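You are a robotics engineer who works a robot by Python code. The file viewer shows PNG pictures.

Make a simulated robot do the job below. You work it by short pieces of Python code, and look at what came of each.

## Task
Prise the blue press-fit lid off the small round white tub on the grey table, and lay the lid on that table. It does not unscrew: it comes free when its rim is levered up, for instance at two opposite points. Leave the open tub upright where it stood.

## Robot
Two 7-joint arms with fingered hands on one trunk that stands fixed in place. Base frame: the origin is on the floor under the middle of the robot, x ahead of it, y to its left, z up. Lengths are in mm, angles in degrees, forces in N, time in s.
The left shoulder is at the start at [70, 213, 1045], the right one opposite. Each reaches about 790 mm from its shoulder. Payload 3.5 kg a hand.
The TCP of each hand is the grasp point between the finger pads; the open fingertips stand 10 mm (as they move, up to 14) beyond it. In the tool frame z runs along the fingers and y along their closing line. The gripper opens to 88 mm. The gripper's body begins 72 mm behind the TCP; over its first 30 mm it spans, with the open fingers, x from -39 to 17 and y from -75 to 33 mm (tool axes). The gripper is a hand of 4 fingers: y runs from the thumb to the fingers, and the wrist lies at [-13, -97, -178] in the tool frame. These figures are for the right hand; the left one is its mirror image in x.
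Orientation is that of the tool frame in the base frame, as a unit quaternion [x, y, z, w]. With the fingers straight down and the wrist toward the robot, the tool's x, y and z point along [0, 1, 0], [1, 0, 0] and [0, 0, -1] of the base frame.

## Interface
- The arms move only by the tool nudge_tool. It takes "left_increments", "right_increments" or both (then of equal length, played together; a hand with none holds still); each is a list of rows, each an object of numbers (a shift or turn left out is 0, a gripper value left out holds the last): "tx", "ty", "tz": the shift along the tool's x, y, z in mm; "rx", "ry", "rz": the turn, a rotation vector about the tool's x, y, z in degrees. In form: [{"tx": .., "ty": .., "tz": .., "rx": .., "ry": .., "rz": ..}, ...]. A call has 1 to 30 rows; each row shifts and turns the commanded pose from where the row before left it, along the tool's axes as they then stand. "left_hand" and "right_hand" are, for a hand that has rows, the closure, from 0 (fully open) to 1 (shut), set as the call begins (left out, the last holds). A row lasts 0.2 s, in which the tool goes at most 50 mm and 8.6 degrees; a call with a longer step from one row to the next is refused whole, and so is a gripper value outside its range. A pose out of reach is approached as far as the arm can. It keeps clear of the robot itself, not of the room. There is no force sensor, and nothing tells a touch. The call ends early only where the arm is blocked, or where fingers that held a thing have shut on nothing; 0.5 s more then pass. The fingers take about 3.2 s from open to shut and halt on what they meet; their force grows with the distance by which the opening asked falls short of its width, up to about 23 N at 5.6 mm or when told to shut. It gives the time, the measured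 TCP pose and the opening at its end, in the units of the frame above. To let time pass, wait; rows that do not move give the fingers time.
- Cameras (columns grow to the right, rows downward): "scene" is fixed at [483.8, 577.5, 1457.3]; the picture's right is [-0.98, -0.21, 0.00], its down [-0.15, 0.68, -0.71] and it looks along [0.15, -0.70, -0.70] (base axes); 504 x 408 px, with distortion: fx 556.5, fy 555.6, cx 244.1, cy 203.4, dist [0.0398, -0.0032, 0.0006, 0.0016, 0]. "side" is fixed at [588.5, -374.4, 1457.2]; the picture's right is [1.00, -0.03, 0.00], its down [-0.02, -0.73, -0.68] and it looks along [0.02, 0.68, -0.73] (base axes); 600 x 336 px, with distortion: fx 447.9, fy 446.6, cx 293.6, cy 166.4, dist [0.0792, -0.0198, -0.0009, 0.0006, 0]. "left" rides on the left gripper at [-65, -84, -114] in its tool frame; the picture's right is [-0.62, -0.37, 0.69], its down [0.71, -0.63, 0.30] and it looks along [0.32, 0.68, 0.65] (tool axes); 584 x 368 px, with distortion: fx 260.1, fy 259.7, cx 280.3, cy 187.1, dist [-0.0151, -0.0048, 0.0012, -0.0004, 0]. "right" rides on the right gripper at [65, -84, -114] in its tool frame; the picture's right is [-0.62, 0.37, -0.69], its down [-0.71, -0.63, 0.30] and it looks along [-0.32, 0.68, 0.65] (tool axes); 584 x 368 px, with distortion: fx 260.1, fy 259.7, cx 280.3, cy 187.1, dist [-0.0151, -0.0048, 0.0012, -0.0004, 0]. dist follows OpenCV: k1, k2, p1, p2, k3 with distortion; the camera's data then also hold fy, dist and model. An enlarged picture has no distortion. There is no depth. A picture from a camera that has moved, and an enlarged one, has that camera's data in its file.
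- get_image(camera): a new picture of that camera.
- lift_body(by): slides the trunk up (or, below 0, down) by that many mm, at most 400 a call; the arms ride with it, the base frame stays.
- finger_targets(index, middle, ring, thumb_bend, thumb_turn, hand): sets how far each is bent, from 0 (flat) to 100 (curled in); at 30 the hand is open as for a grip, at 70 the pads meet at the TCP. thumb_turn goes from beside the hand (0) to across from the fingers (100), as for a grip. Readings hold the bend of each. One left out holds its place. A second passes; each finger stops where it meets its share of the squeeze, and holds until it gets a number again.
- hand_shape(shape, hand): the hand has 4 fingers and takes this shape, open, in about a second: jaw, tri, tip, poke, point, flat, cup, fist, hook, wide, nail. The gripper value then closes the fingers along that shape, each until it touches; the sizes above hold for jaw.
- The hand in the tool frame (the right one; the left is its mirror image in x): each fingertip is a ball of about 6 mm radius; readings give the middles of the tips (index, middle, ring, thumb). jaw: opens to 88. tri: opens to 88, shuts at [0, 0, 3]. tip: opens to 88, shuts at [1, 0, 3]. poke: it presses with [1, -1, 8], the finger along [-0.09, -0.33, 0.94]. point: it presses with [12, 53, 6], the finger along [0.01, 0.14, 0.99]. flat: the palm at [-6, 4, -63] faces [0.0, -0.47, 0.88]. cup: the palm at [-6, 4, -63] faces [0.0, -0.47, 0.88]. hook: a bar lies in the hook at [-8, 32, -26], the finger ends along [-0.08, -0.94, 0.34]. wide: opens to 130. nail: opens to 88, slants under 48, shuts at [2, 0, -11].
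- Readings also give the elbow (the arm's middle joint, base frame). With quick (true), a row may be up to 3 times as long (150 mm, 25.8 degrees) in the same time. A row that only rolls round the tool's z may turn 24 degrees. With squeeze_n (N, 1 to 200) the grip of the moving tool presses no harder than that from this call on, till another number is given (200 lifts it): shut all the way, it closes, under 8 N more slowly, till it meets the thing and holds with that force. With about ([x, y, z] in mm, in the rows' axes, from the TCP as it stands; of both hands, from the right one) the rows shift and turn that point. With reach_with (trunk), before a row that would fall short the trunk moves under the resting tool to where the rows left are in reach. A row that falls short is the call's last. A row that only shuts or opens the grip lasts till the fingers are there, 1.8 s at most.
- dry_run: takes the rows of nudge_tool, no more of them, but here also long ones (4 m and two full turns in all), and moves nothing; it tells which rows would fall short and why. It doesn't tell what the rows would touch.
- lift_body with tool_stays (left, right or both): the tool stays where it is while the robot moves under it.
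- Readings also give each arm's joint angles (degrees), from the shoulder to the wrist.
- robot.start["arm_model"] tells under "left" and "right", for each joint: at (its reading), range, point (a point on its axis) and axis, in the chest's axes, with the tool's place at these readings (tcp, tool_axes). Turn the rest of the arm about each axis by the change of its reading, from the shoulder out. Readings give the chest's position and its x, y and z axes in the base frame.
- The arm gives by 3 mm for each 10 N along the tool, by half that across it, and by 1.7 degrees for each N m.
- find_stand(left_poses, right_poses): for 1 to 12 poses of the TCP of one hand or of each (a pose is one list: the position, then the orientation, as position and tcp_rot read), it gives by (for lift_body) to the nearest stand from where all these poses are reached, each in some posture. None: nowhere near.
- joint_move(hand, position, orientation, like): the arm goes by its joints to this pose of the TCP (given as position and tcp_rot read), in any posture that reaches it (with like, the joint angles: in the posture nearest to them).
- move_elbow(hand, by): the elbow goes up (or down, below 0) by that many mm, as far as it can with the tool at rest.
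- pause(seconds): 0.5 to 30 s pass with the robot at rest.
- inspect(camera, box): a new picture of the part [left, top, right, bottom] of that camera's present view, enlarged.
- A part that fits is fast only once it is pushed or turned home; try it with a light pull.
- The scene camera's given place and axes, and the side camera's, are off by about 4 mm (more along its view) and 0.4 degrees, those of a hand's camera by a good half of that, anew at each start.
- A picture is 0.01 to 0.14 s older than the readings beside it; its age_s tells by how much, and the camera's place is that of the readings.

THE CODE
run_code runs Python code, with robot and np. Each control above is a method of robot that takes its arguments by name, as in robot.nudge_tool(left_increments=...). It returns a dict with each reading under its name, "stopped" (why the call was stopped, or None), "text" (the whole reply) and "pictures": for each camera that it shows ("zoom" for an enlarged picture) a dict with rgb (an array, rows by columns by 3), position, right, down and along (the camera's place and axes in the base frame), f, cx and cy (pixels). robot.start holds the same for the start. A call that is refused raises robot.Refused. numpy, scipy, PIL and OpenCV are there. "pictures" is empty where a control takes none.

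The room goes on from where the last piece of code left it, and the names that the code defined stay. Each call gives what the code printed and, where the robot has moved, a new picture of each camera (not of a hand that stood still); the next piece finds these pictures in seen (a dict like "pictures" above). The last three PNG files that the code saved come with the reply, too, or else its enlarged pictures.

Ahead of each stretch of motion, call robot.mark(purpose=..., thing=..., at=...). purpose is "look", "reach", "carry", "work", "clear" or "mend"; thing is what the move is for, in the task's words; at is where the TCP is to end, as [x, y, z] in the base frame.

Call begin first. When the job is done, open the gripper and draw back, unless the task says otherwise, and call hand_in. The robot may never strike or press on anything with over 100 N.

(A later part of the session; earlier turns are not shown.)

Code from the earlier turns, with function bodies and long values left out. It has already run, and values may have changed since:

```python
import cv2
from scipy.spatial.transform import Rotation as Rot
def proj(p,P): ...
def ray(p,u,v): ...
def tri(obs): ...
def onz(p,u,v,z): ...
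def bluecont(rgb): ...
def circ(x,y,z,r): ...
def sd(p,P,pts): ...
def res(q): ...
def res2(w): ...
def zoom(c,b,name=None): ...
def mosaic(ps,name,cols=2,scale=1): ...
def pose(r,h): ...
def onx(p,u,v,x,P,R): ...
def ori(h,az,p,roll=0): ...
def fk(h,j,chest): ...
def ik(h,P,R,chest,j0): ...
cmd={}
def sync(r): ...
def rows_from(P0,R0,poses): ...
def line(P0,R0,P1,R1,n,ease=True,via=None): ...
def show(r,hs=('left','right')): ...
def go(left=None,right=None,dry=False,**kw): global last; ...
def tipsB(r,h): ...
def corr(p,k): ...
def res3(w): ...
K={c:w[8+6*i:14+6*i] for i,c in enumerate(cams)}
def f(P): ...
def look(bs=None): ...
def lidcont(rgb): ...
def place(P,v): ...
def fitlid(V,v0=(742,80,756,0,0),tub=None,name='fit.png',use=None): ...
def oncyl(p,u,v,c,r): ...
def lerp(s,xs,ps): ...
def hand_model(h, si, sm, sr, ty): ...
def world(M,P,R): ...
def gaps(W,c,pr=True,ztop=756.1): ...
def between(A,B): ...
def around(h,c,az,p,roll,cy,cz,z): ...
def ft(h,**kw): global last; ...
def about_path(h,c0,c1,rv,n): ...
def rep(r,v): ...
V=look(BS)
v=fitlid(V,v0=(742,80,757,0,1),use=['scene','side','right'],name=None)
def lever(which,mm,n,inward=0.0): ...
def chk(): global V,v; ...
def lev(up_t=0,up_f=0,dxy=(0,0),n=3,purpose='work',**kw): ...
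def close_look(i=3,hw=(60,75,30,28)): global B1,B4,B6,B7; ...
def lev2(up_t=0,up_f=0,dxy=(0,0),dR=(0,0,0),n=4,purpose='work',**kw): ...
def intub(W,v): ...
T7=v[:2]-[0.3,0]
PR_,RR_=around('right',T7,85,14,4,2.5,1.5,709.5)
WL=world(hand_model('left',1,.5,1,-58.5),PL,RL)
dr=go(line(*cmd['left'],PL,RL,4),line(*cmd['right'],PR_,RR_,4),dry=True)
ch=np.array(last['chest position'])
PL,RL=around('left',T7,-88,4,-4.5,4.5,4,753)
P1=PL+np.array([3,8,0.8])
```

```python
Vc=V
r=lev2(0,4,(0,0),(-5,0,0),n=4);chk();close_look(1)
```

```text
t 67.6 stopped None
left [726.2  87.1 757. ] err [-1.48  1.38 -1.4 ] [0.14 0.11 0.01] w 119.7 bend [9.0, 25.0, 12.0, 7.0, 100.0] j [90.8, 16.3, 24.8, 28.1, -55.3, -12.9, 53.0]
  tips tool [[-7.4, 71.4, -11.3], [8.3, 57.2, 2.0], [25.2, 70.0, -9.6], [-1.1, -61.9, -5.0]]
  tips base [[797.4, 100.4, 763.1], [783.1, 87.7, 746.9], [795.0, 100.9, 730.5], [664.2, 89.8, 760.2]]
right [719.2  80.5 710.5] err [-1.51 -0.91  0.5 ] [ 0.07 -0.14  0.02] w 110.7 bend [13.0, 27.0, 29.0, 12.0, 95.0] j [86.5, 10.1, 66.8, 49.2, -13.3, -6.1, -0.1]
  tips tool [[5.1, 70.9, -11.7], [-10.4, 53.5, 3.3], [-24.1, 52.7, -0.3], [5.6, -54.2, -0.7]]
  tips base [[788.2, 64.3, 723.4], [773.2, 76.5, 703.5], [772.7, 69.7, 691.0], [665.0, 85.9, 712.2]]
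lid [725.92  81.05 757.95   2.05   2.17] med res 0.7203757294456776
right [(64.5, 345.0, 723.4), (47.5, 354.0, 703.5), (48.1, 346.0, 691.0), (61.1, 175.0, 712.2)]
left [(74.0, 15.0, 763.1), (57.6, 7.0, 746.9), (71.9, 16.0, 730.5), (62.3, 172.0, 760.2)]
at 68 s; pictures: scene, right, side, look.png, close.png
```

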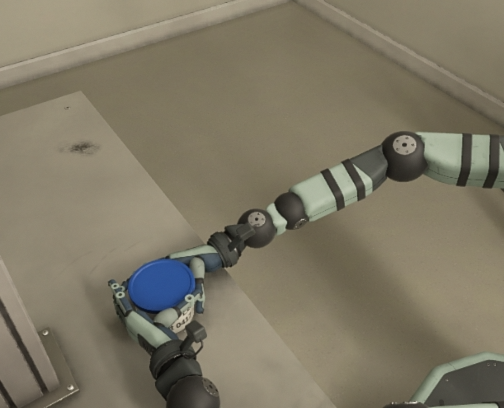

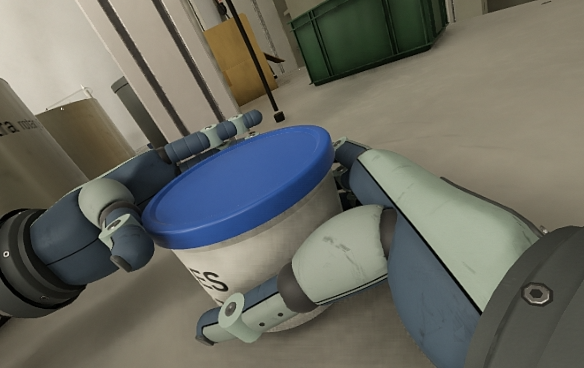

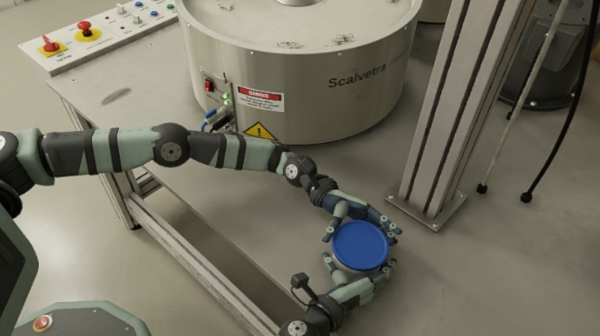

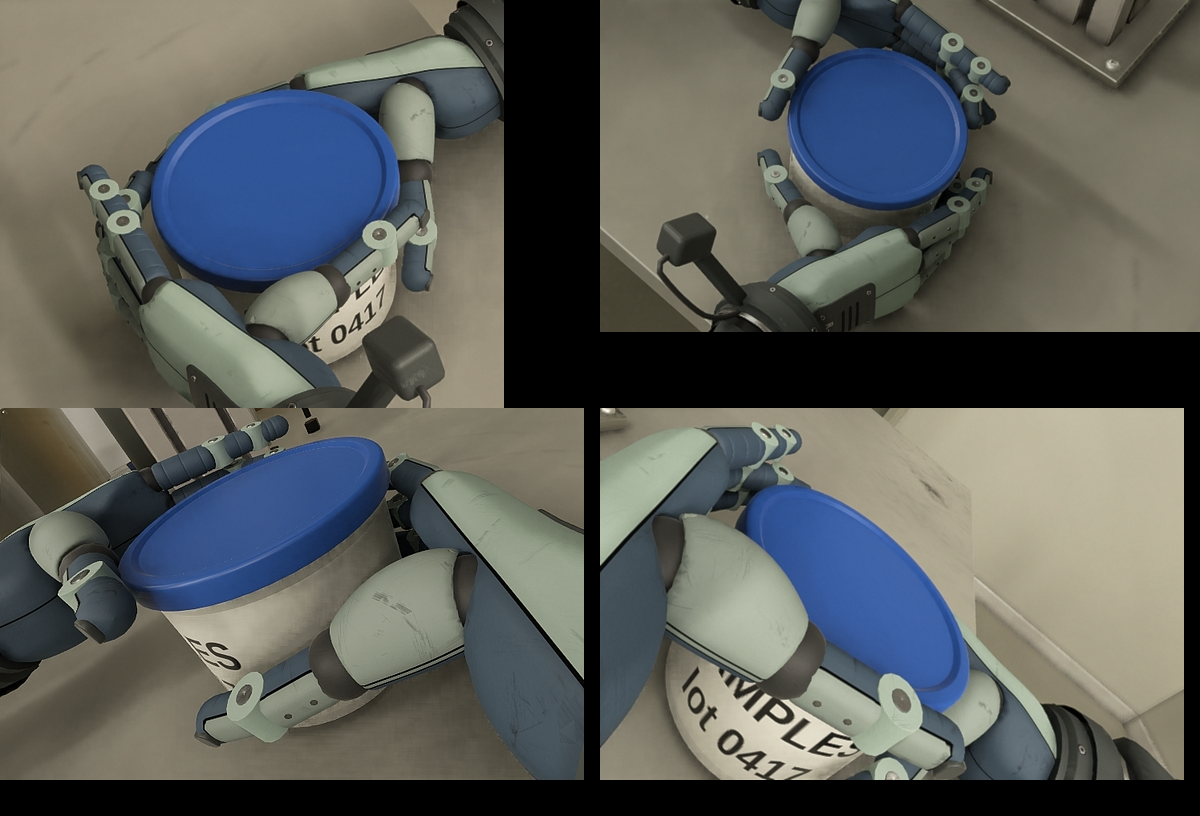

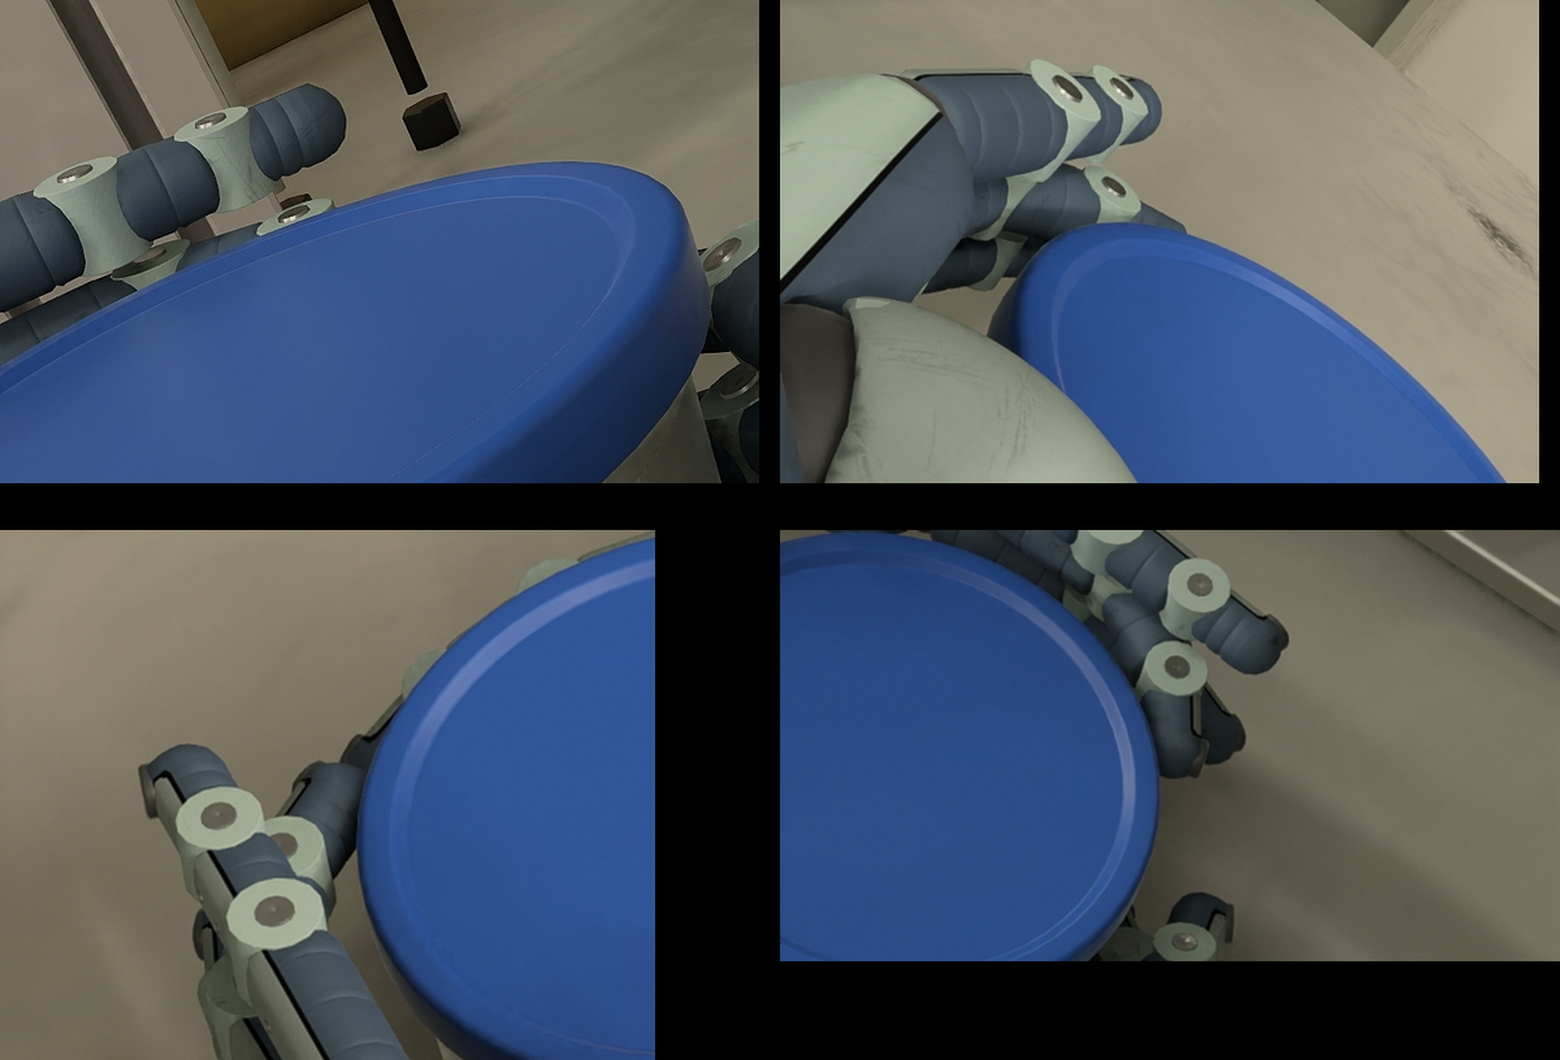

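```python
r=lev(1,-6,(0,0),n=2,purpose='mend')
r=ft('left',middle=42)
chk();close_look(1)
```

```text
t 68.8 stopped None
left [728.   86.5 755.5] err [-0.45  0.79 -0.14] [0.2  0.12 0.06] w 119.6 bend [9.0, 26.0, 12.0, 7.0, 100.0] j [91.6, 16.3, 24.6, 28.8, -53.8, -14.8, 55.3]
  tips tool [[-7.4, 71.4, -11.3], [8.8, 55.7, 1.8], [25.2, 70.0, -9.6], [-1.1, -61.9, -5.0]]
  tips base [[799.4, 99.8, 757.4], [782.7, 87.3, 741.7], [795.1, 100.4, 725.0], [666.3, 89.2, 762.4]]
right [719.3  79.3 711.2] err [-1.41 -2.11  1.2 ] [ 0.13 -0.21 -0.03] w 110.7 bend [13.0, 27.0, 28.0, 12.0, 95.0] j [86.5, 10.1, 66.8, 49.2, -13.4, -6.1, 0.0]
  tips tool [[5.1, 70.9, -11.7], [-10.0, 53.4, 3.6], [-23.1, 52.8, -0.6], [5.6, -54.2, -0.7]]
  tips base [[788.3, 63.0, 724.1], [773.2, 75.7, 704.6], [772.8, 68.4, 692.8], [665.1, 84.7, 712.8]]
t 69.9 stopped None
left [728.5  86.6 755.6] err [ 0.05  0.89 -0.04] [0.09 0.01 0.06] w 120.0 bend [9.0, 31.0, 12.0, 2.0, 100.0] j [91.5, 16.2, 24.7, 28.6, -53.9, -14.7, 55.2]
  tips tool [[-7.4, 71.4, -11.3], [9.9, 47.3, 4.9], [25.2, 70.0, -9.6], [-1.2, -63.3, -5.1]]
  tips base [[799.9, 99.9, 757.7], [774.9, 84.1, 741.4], [795.7, 100.4, 725.3], [665.4, 89.3, 762.6]]
right [720.3  82.2 709.4] err [-0.41  0.79 -0.6 ] [ 0.02 -0.06  0.18] w 110.7 bend [13.0, 27.0, 28.0, 12.0, 95.0] j [86.4, 9.9, 66.8, 49.0, -13.4, -6.2, 0.0]
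  tips tool [[5.1, 70.9, -11.7], [-9.5, 54.4, 3.0], [-23.1, 52.8, -0.6], [5.6, -54.2, -0.7]]
  tips base [[789.4, 66.2, 722.2], [775.1, 78.2, 703.3], [773.8, 71.5, 690.9], [666.1, 87.4, 711.2]]
lid [724.82  78.95 758.57   1.52   3.73] med res 0.552016946346405
right [(65.8, 349.0, 722.2), (50.3, 359.0, 703.3), (49.6, 351.0, 690.9), (59.3, 172.0, 711.2)]
left [(78.0, 16.0, 757.7), (50.3, 6.0, 741.4), (74.1, 17.0, 725.3), (60.3, 170.0, 762.6)]
at 70 s; pictures: scene, left, side, look.png, close.png
```

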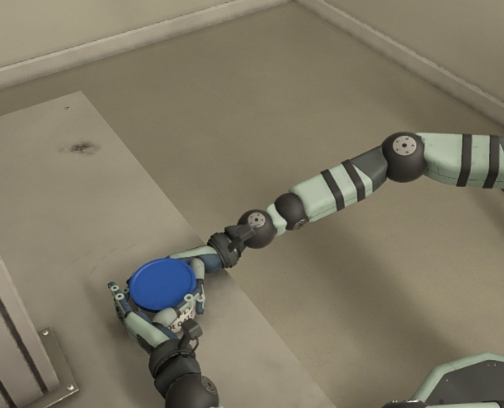

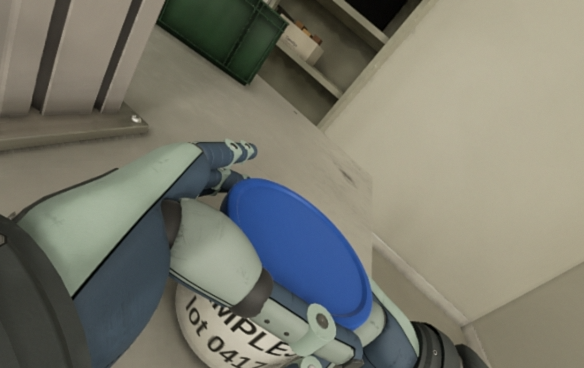

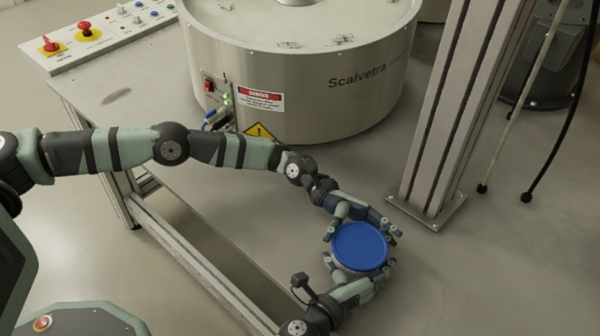

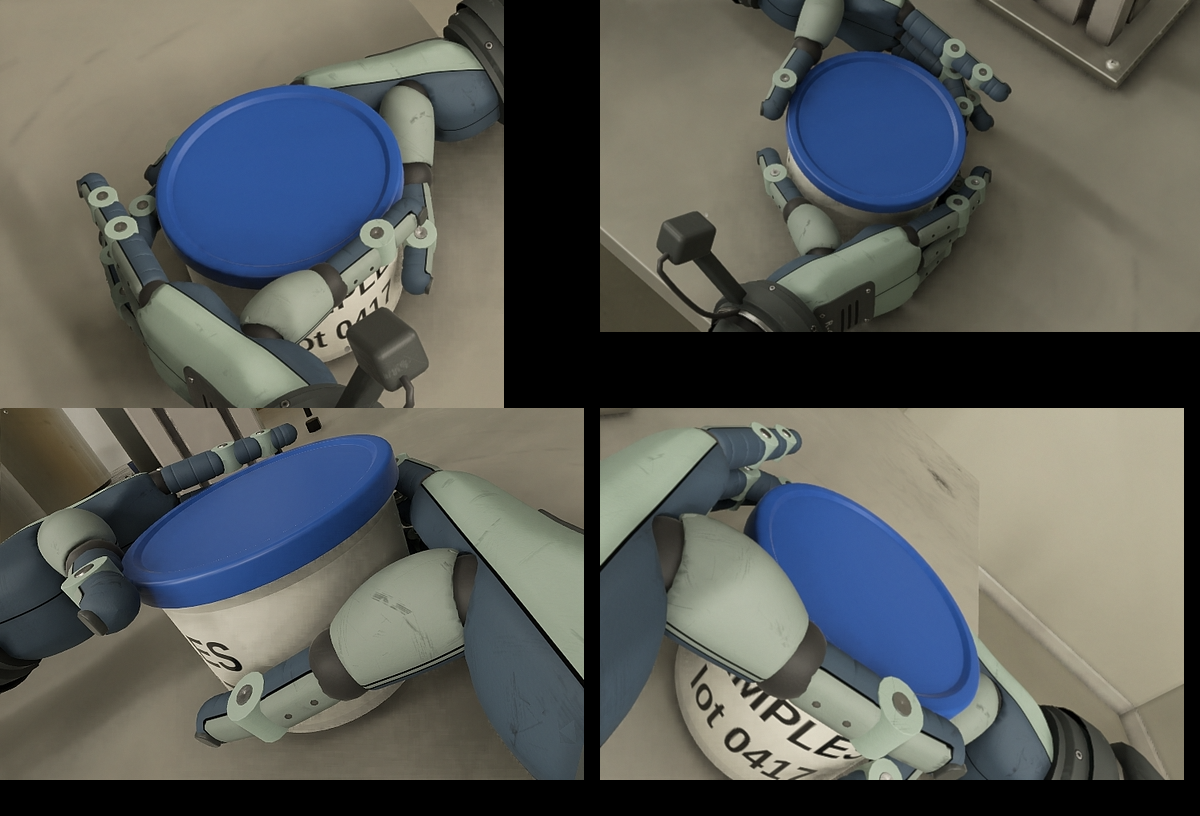

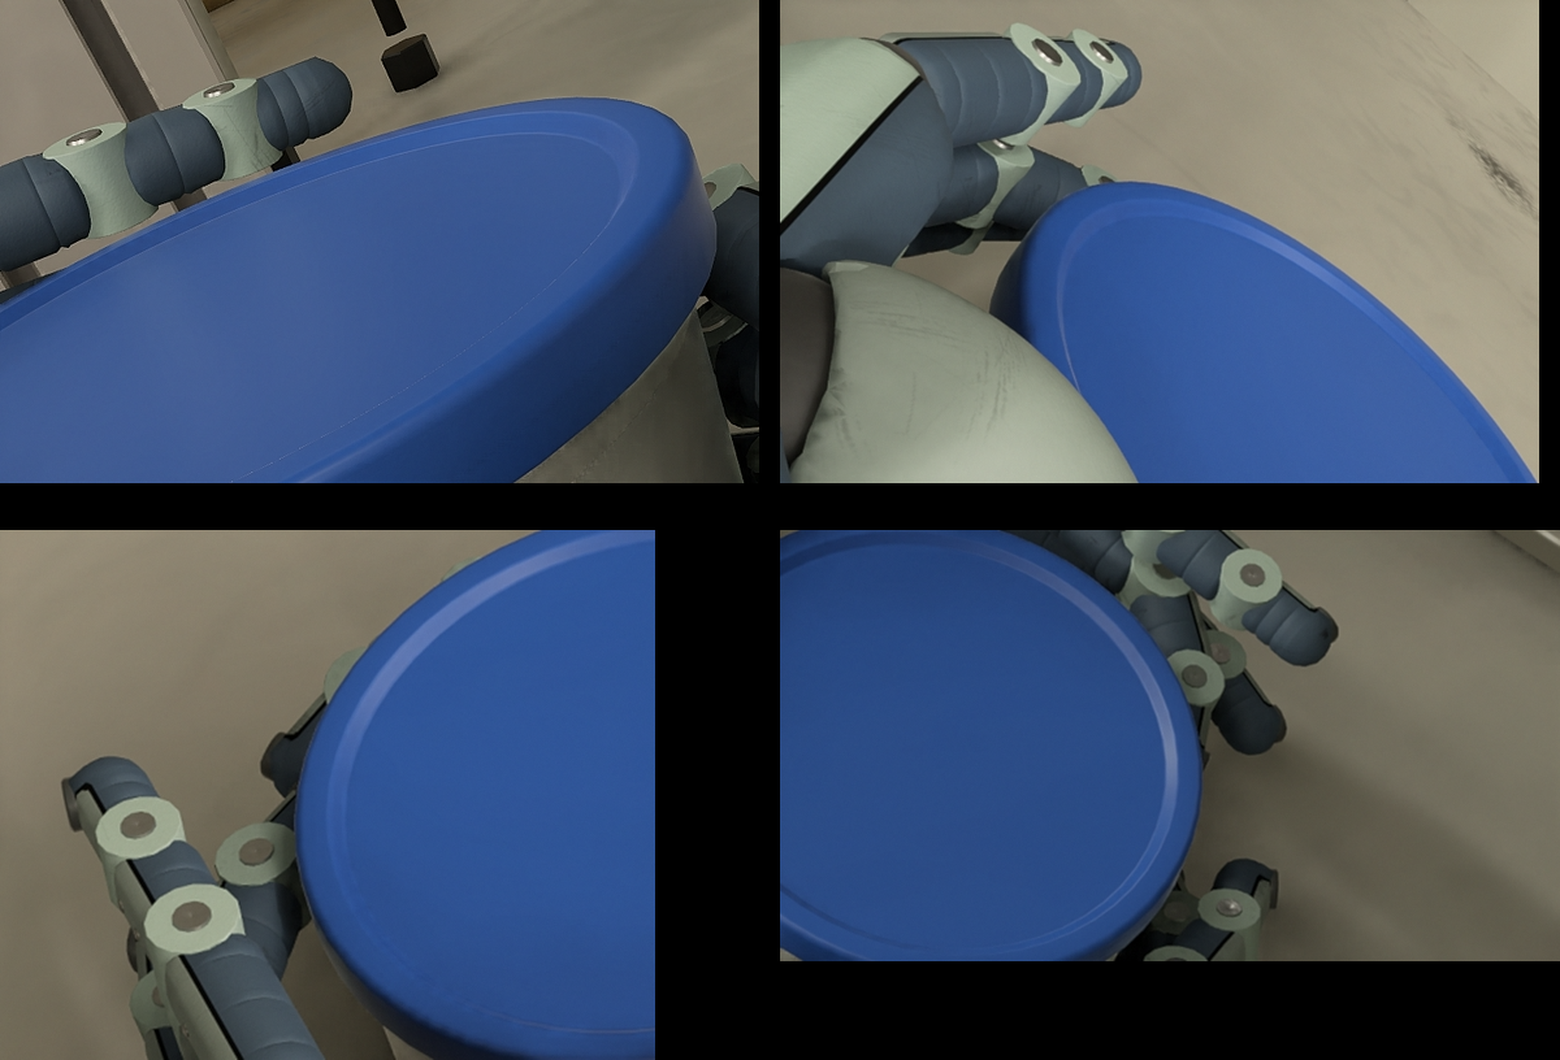

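```python
r=lev2(-3,7,(1,0),(-5,0,0),n=5);chk();close_look(1)
```

```text
t 71.3 stopped None
left [728.4  86.9 757. ] err [ 0.06  1.14 -1.35] [ 0.36  0.26 -0.38] w 120.8 bend [9.0, 33.0, 12.0, 0.0, 100.0] j [87.8, 15.6, 27.9, 23.2, -55.9, -15.1, 52.1]
  tips tool [[-7.4, 71.4, -11.3], [10.0, 45.9, 4.2], [25.2, 70.0, -9.6], [-2.1, -63.8, -4.8]]
  tips base [[799.5, 99.6, 765.2], [774.4, 84.7, 746.8], [798.1, 100.2, 732.6], [664.5, 89.8, 759.4]]
right [717.4  80.2 709.9] err [ 1.69 -1.21 -0.1 ] [-0.03 -0.05 -0.23] w 110.3 bend [13.0, 27.0, 28.0, 12.0, 95.0] j [86.8, 10.9, 66.6, 51.2, -13.5, -4.9, -0.3]
  tips tool [[5.1, 70.9, -11.7], [-8.9, 55.2, 1.2], [-23.1, 52.8, -0.6], [5.6, -54.2, -0.7]]
  tips base [[786.4, 63.7, 722.7], [772.8, 74.1, 704.9], [770.9, 69.1, 691.4], [663.2, 85.8, 711.7]]
lid [722.32  77.57 759.1    1.74   1.14] med res 0.6656437699227054
right [(65.5, 348.0, 722.7), (50.6, 356.0, 704.9), (49.3, 350.0, 691.4), (59.7, 172.0, 711.7)]
left [(80.2, 16.0, 765.2), (52.6, 8.0, 746.8), (79.1, 17.0, 732.6), (59.1, 168.0, 759.4)]
at 71 s; pictures: scene, left, side, look.png, close.png
```

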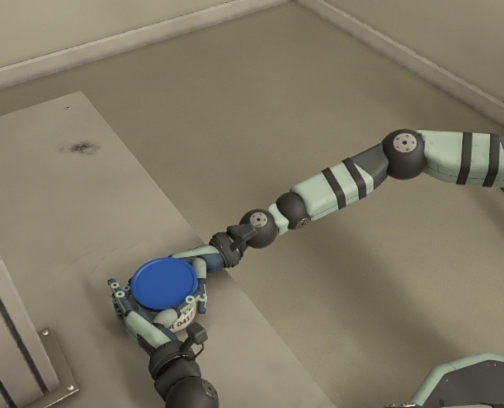

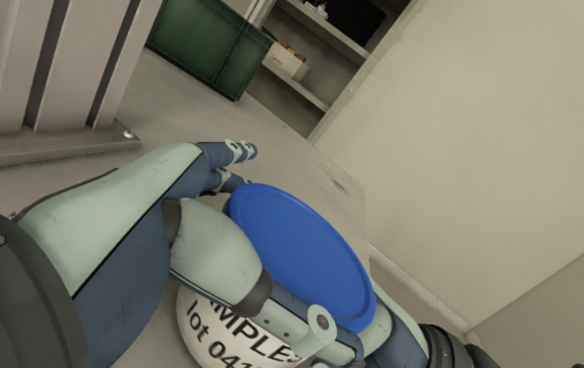

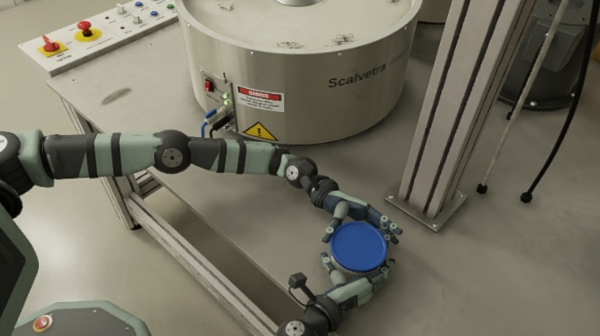

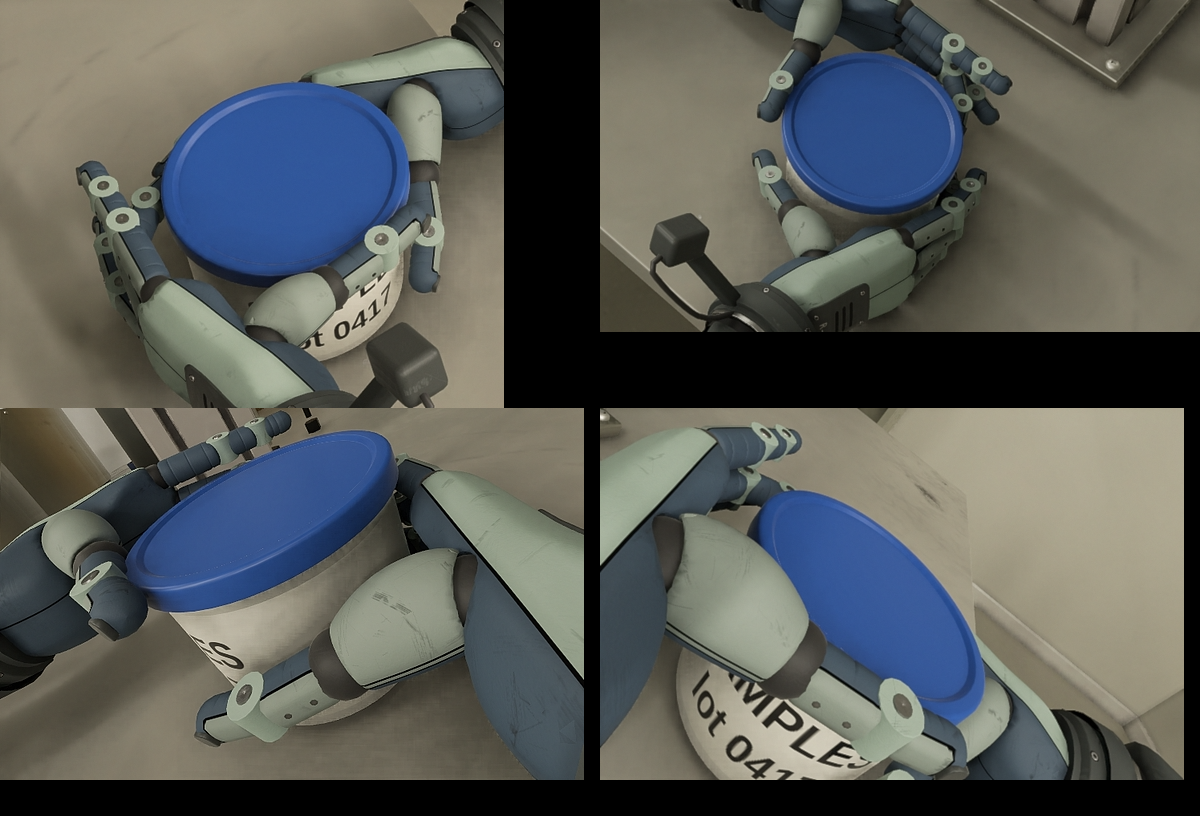

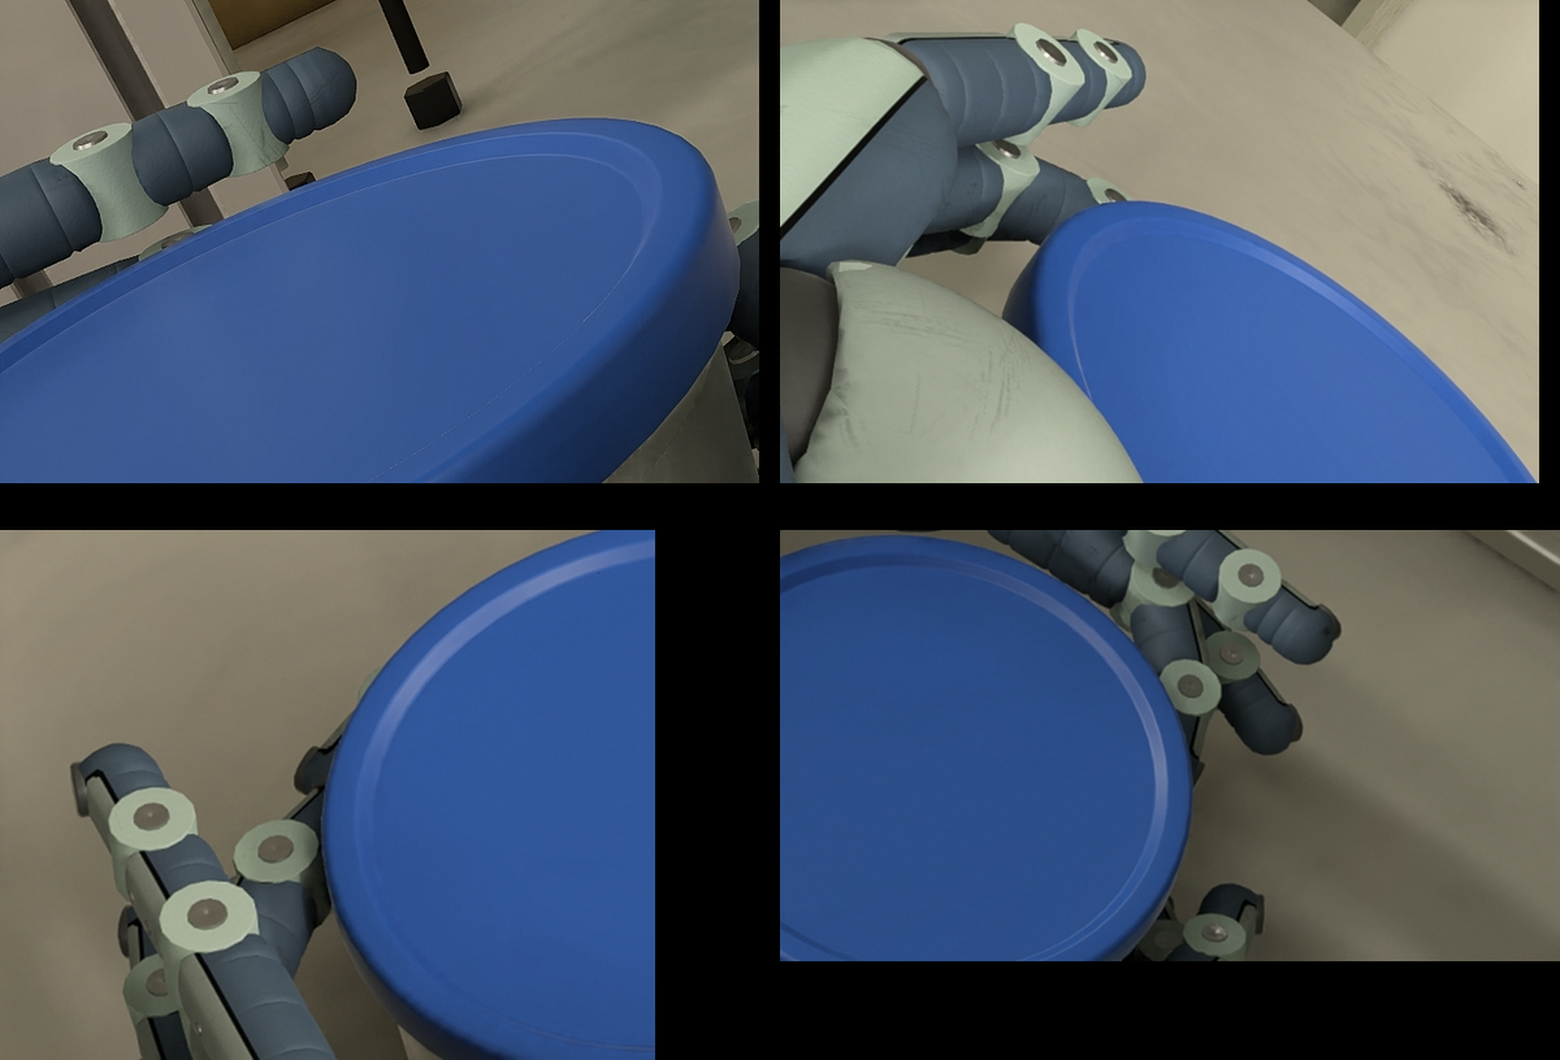

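```python
def tubframe(v):
    Rv=Rot.from_rotvec(np.radians([v[3],v[4]-0.5,0])).inv()
    for h in('right','left'):
        L=Rv.apply(tipsB(last,h)-v[:3]);print(h,'tub frame',[(round(float(np.hypot(*l[:2])),1),round(float(np.degrees(np.arctan2(l[1],l[0]))%360)),round(float(l[2]),1)) for l in L])
tubframe(v)
r=lev2(-1,3,(0,-2),(-6,1,0),n=4);chk();tubframe(v);close_look(1)
```

```text
right tub frame [(66.1, 347, -35.3), (51.3, 354, -53.5), (50.4, 348, -66.8), (59.0, 173, -48.3)]
left tub frame [(80.2, 16, 6.3), (52.6, 7, -12.0), (79.1, 16, -26.3), (59.1, 168, -0.8)]
t 72.6 stopped None
left [727.7  83.7 757.7] err [-0.25 -0.08 -1.97] [ 0.14  1.19 -0.42] w 121.5 bend [9.0, 34.0, 12.0, 0.0, 100.0] j [86.5, 15.0, 29.1, 21.1, -56.2, -15.7, 51.6]
  tips tool [[-7.4, 71.4, -11.3], [11.3, 44.6, 4.7], [25.2, 70.0, -9.6], [-2.6, -63.7, -6.0]]
  tips base [[798.6, 96.4, 767.3], [772.6, 81.0, 747.1], [797.9, 96.8, 734.6], [663.8, 87.8, 759.3]]
right [713.1  77.  711.8] err [ 3.39 -5.41  1.8 ] [-0.14 -0.22 -0.67] w 110.4 bend [13.0, 26.0, 28.0, 12.0, 96.0] j [87.4, 12.3, 66.3, 54.2, -13.5, -2.9, -0.6]
  tips tool [[5.1, 70.9, -11.7], [-9.7, 56.3, 2.3], [-23.9, 52.6, -1.5], [5.6, -54.2, -0.7]]
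  tips base [[781.9, 60.0, 724.8], [769.7, 71.3, 706.0], [766.3, 64.4, 692.9], [659.0, 83.1, 713.4]]
lid [720.8   74.25 761.44   3.11   2.6 ] med res 0.8758359546079517
right [(62.7, 347.0, 724.8), (49.0, 356.0, 706.0), (46.5, 348.0, 692.9), (62.5, 172.0, 713.4)]
left [(80.9, 16.0, 767.3), (52.3, 7.0, 747.1), (80.3, 16.0, 734.6), (58.6, 167.0, 759.3)]
right tub frame [(64.4, 346, -33.5), (51.2, 353, -53.4), (49.8, 344, -66.2), (60.3, 174, -50.7)]
left tub frame [(80.8, 16, 7.5), (52.7, 7, -12.8), (80.8, 15, -25.2), (58.4, 167, -4.9)]
at 73 s; pictures: scene, right, side, look.png, close.png
```

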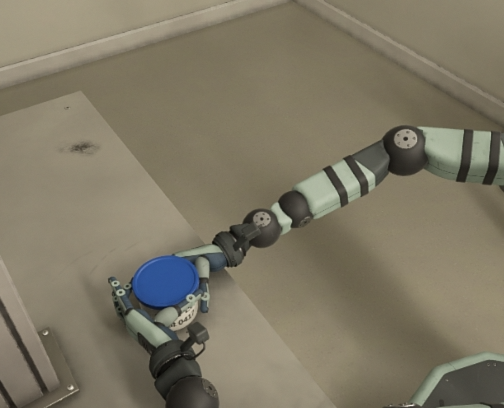

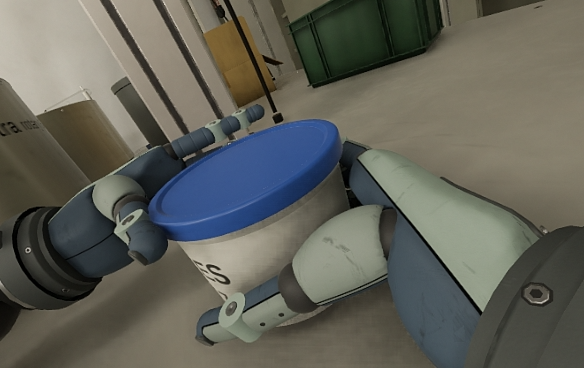

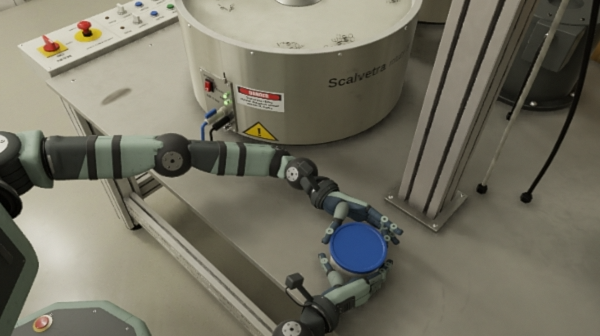

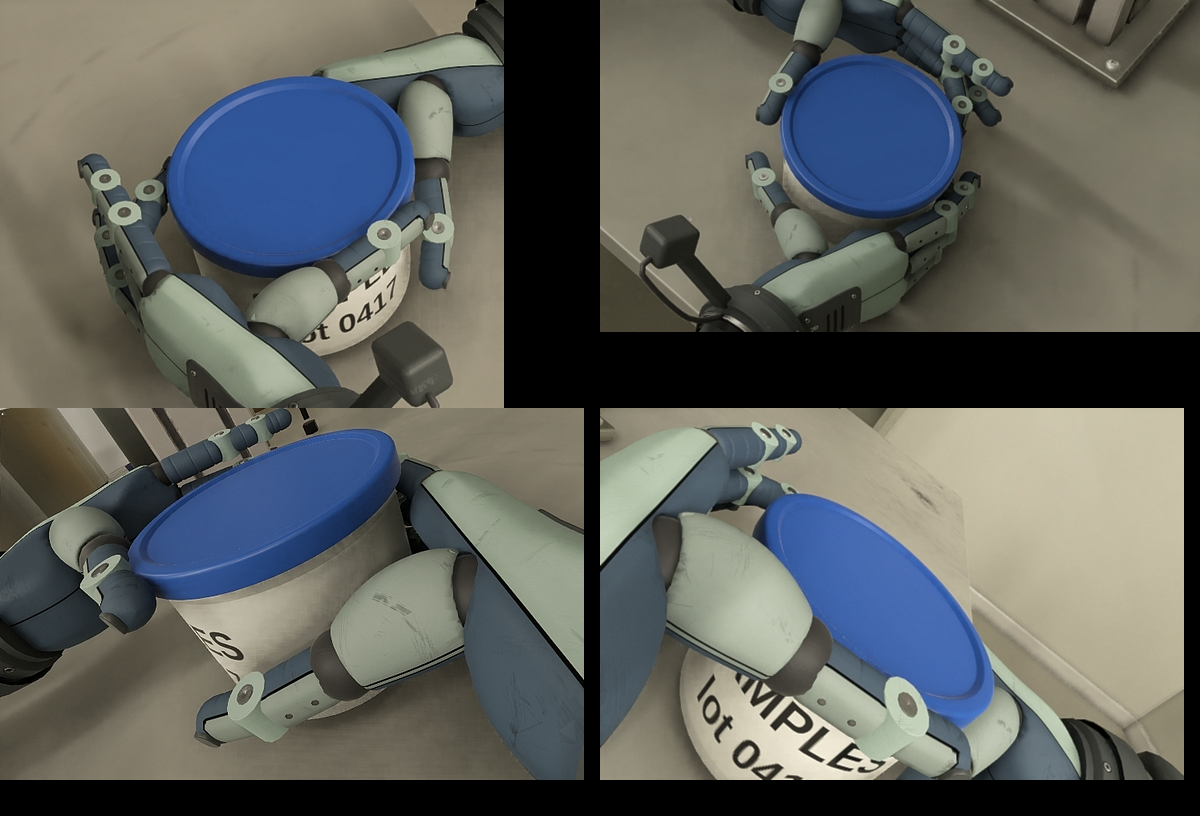

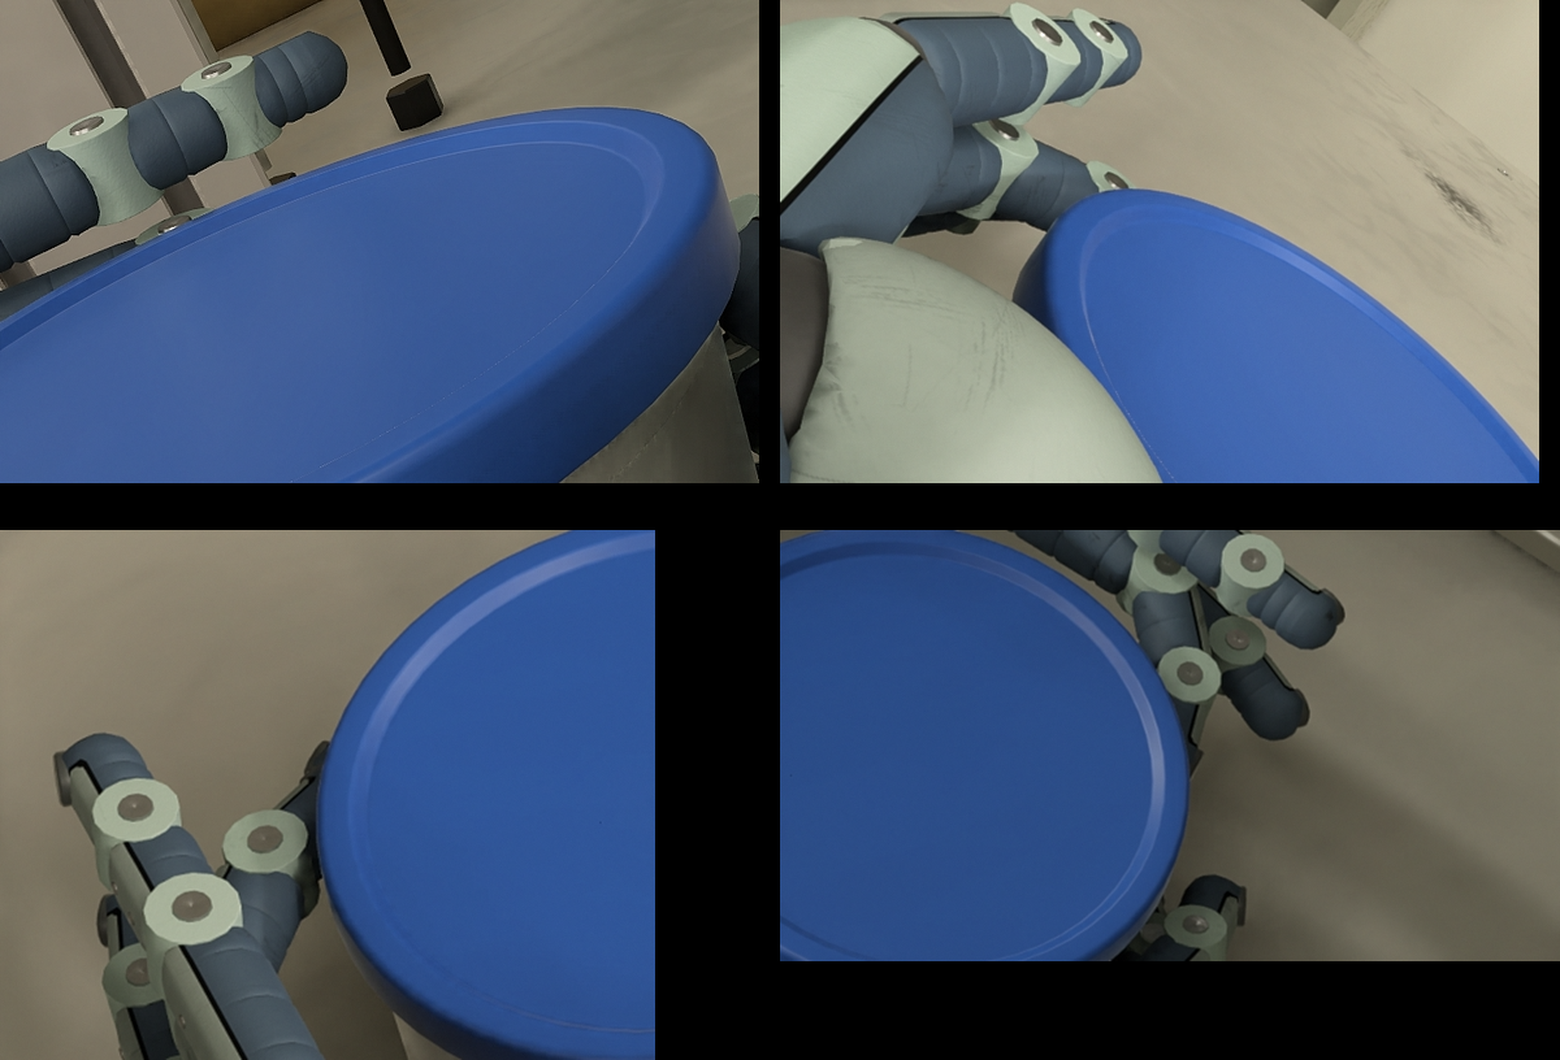

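```python
def unwrap(p,v,r_=48.3,az=(150,300),zz=(3,-45)):
    A,Zz=np.meshgrid(np.radians(np.linspace(*az,1100)),np.linspace(*zz,385))
    P=np.c_[r_*np.cos(A).ravel(),r_*np.sin(A).ravel(),Zz.ravel()]
    u=proj(p,place(P,v)).astype(np.float32)
    im=cv2.remap(p['rgb'],u[:,0].reshape(A.shape),u[:,1].reshape(A.shape),cv2.INTER_CUBIC)
    for z_ in(-9,-13): im[int((zz[0]-z_)*8),::6]=(255,0,0)
    return {'rgb':im}
def bandcheck(Vs):
    out=[]
    for V_ in Vs:
        v_=fitlid(V_,v0=v,use=['right'],name=None);out.append(unwrap(corr(V_['right'],K['right']),v_))
    mosaic(out,'band.png',cols=1)
bandcheck([Vc,V])
```

```text
lid [731.16  81.52 755.93   0.73   0.35] med res 0.40995353188941785
lid [722.03  73.02 761.48   2.23   1.5 ] med res 0.4933546461175966
at 73 s; pictures: band.png
```

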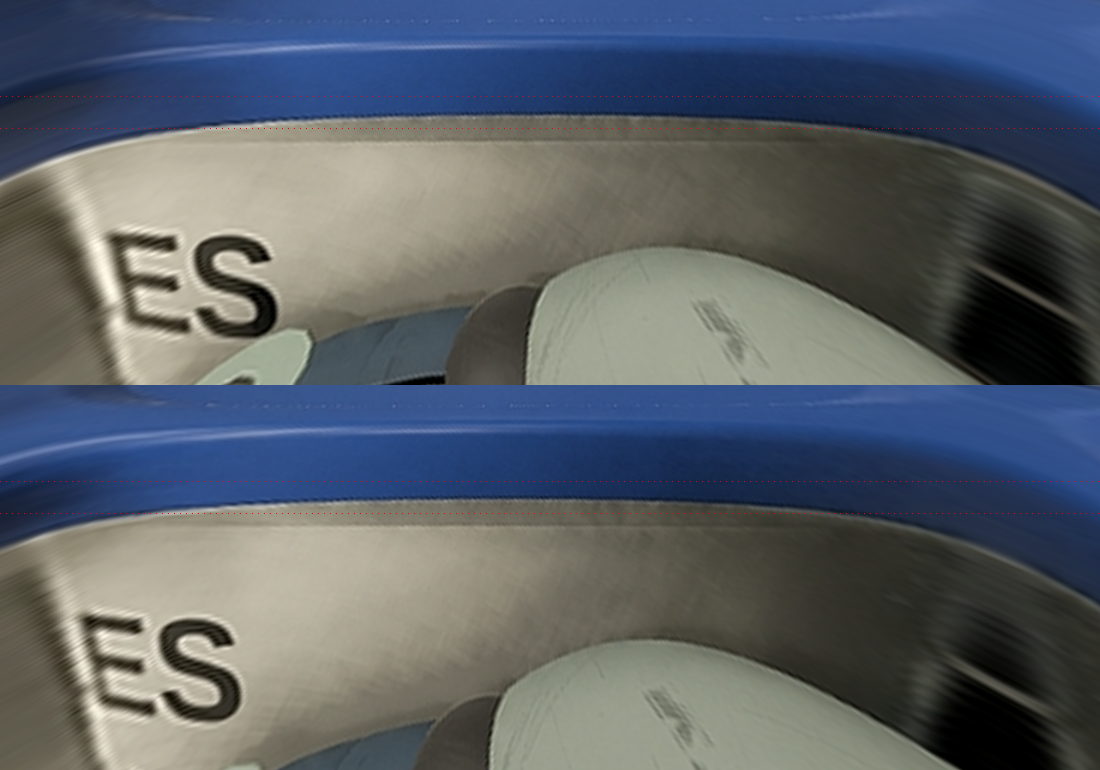

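```python
r=lev2(1,-4,(-3,0),(11,-2,0),n=4,purpose='mend')
r=go(left=[cmd['left']],left_hand=0.27)
r=ft('left',index=10,middle=19,ring=12)
chk();tubframe(v)
```

```text
t 74.0 stopped None
left [725.6  85.7 756.2] err [ 0.02  1.96 -1.51] [ 0.22  0.22 -0.2 ] w 120.4 bend [9.0, 33.0, 12.0, 0.0, 100.0] j [89.4, 15.8, 24.9, 25.9, -56.2, -12.6, 53.0]
  tips tool [[-7.4, 71.4, -11.3], [8.8, 47.3, 3.5], [25.2, 70.0, -9.6], [3.9, -62.3, -5.1]]
  tips base [[796.7, 98.7, 763.8], [772.9, 84.3, 746.8], [795.0, 99.2, 731.2], [663.1, 89.1, 753.2]]
right [719.3  79.7 708.9] err [-1.41 -0.71 -1.1 ] [ 0.02 -0.09 -0.04] w 110.4 bend [13.0, 27.0, 27.0, 13.0, 95.0] j [86.4, 10.1, 66.5, 49.1, -13.6, -6.2, 0.1]
  tips tool [[5.1, 70.9, -11.7], [-11.3, 55.3, 1.9], [-23.9, 52.6, -1.5], [5.6, -54.2, -0.7]]
  tips base [[788.3, 63.4, 721.7], [775.0, 73.9, 701.4], [772.5, 67.7, 689.9], [665.1, 85.2, 710.6]]
t 75.0 stopped None
left [725.3  85.4 756.1] err [-0.28  1.66 -1.61] [ 0.11  0.11 -0.2 ] w 89.1 bend [39.0, 30.0, 32.0, 19.0, 97.0] j [89.4, 15.8, 24.9, 26.0, -56.3, -12.4, 52.9]
  tips tool [[-7.1, 39.2, 4.6], [10.7, 50.1, 3.1], [24.7, 48.0, 0.1], [-1.9, -55.1, -0.8]]
  tips base [[764.7, 81.6, 762.6], [775.4, 84.6, 744.9], [773.1, 88.4, 731.2], [670.2, 84.4, 758.4]]
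right [720.5  78.7 709.7] err [-0.21 -1.71 -0.3 ] [ 0.03  0.01 -0.17] w 110.3 bend [13.0, 27.0, 28.0, 12.0, 95.0] j [86.4, 10.1, 66.6, 49.0, -13.5, -6.2, 0.1]
  tips tool [[5.1, 70.9, -11.7], [-9.7, 54.0, 2.6], [-23.9, 52.6, -1.5], [5.6, -54.2, -0.7]]
  tips base [[789.5, 62.3, 722.4], [774.9, 74.0, 703.4], [773.7, 66.6, 690.6], [666.3, 84.3, 711.5]]
t 76.3 stopped None
left [725.4  85.5 756.4] err [-0.18  1.76 -1.31] [ 0.11 -0.01 -0.09] w 111.5 bend [11.0, 19.0, 12.0, 12.0, 100.0] j [89.3, 15.7, 25.0, 25.8, -56.3, -12.5, 52.8]
  tips tool [[-11.1, 70.4, -9.8], [11.1, 65.1, 0.3], [27.4, 70.9, -9.8], [-0.7, -57.0, -1.6]]
  tips base [[795.5, 96.9, 767.9], [790.4, 88.1, 745.1], [795.8, 99.5, 729.4], [668.4, 85.2, 757.4]]
right [717.8  80.3 709.6] err [-2.91 -0.11 -0.4 ] [-0.04 -0.02  0.  ] w 110.3 bend [13.0, 26.0, 28.0, 12.0, 95.0] j [86.4, 10.1, 66.6, 49.1, -13.6, -6.2, 0.1]
  tips tool [[5.1, 70.9, -11.7], [-12.6, 55.3, 3.8], [-23.9, 52.6, -1.5], [5.6, -54.2, -0.7]]
  tips base [[786.8, 64.1, 722.3], [773.7, 76.0, 700.4], [771.0, 68.4, 690.5], [663.6, 85.7, 711.4]]
lid [729.71  75.   760.87   1.57   6.98] med res 0.6795802247764663
right [(58.2, 349.0, 722.3), (44.0, 1.0, 700.4), (41.9, 351.0, 690.5), (67.0, 171.0, 711.4)]
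left [(69.3, 18.0, 767.9), (62.1, 12.0, 745.1), (70.4, 20.0, 729.4), (62.2, 171.0, 757.4)]
right tub frame [(62.2, 349, -31.5), (50.6, 359, -55.2), (49.7, 350, -65.0), (60.8, 171, -56.9)]
left tub frame [(68.3, 19, 13.8), (63.4, 12, -9.2), (73.2, 19, -24.4), (61.3, 171, -10.6)]
at 76 s; pictures: scene, right, left, side, look.png
```

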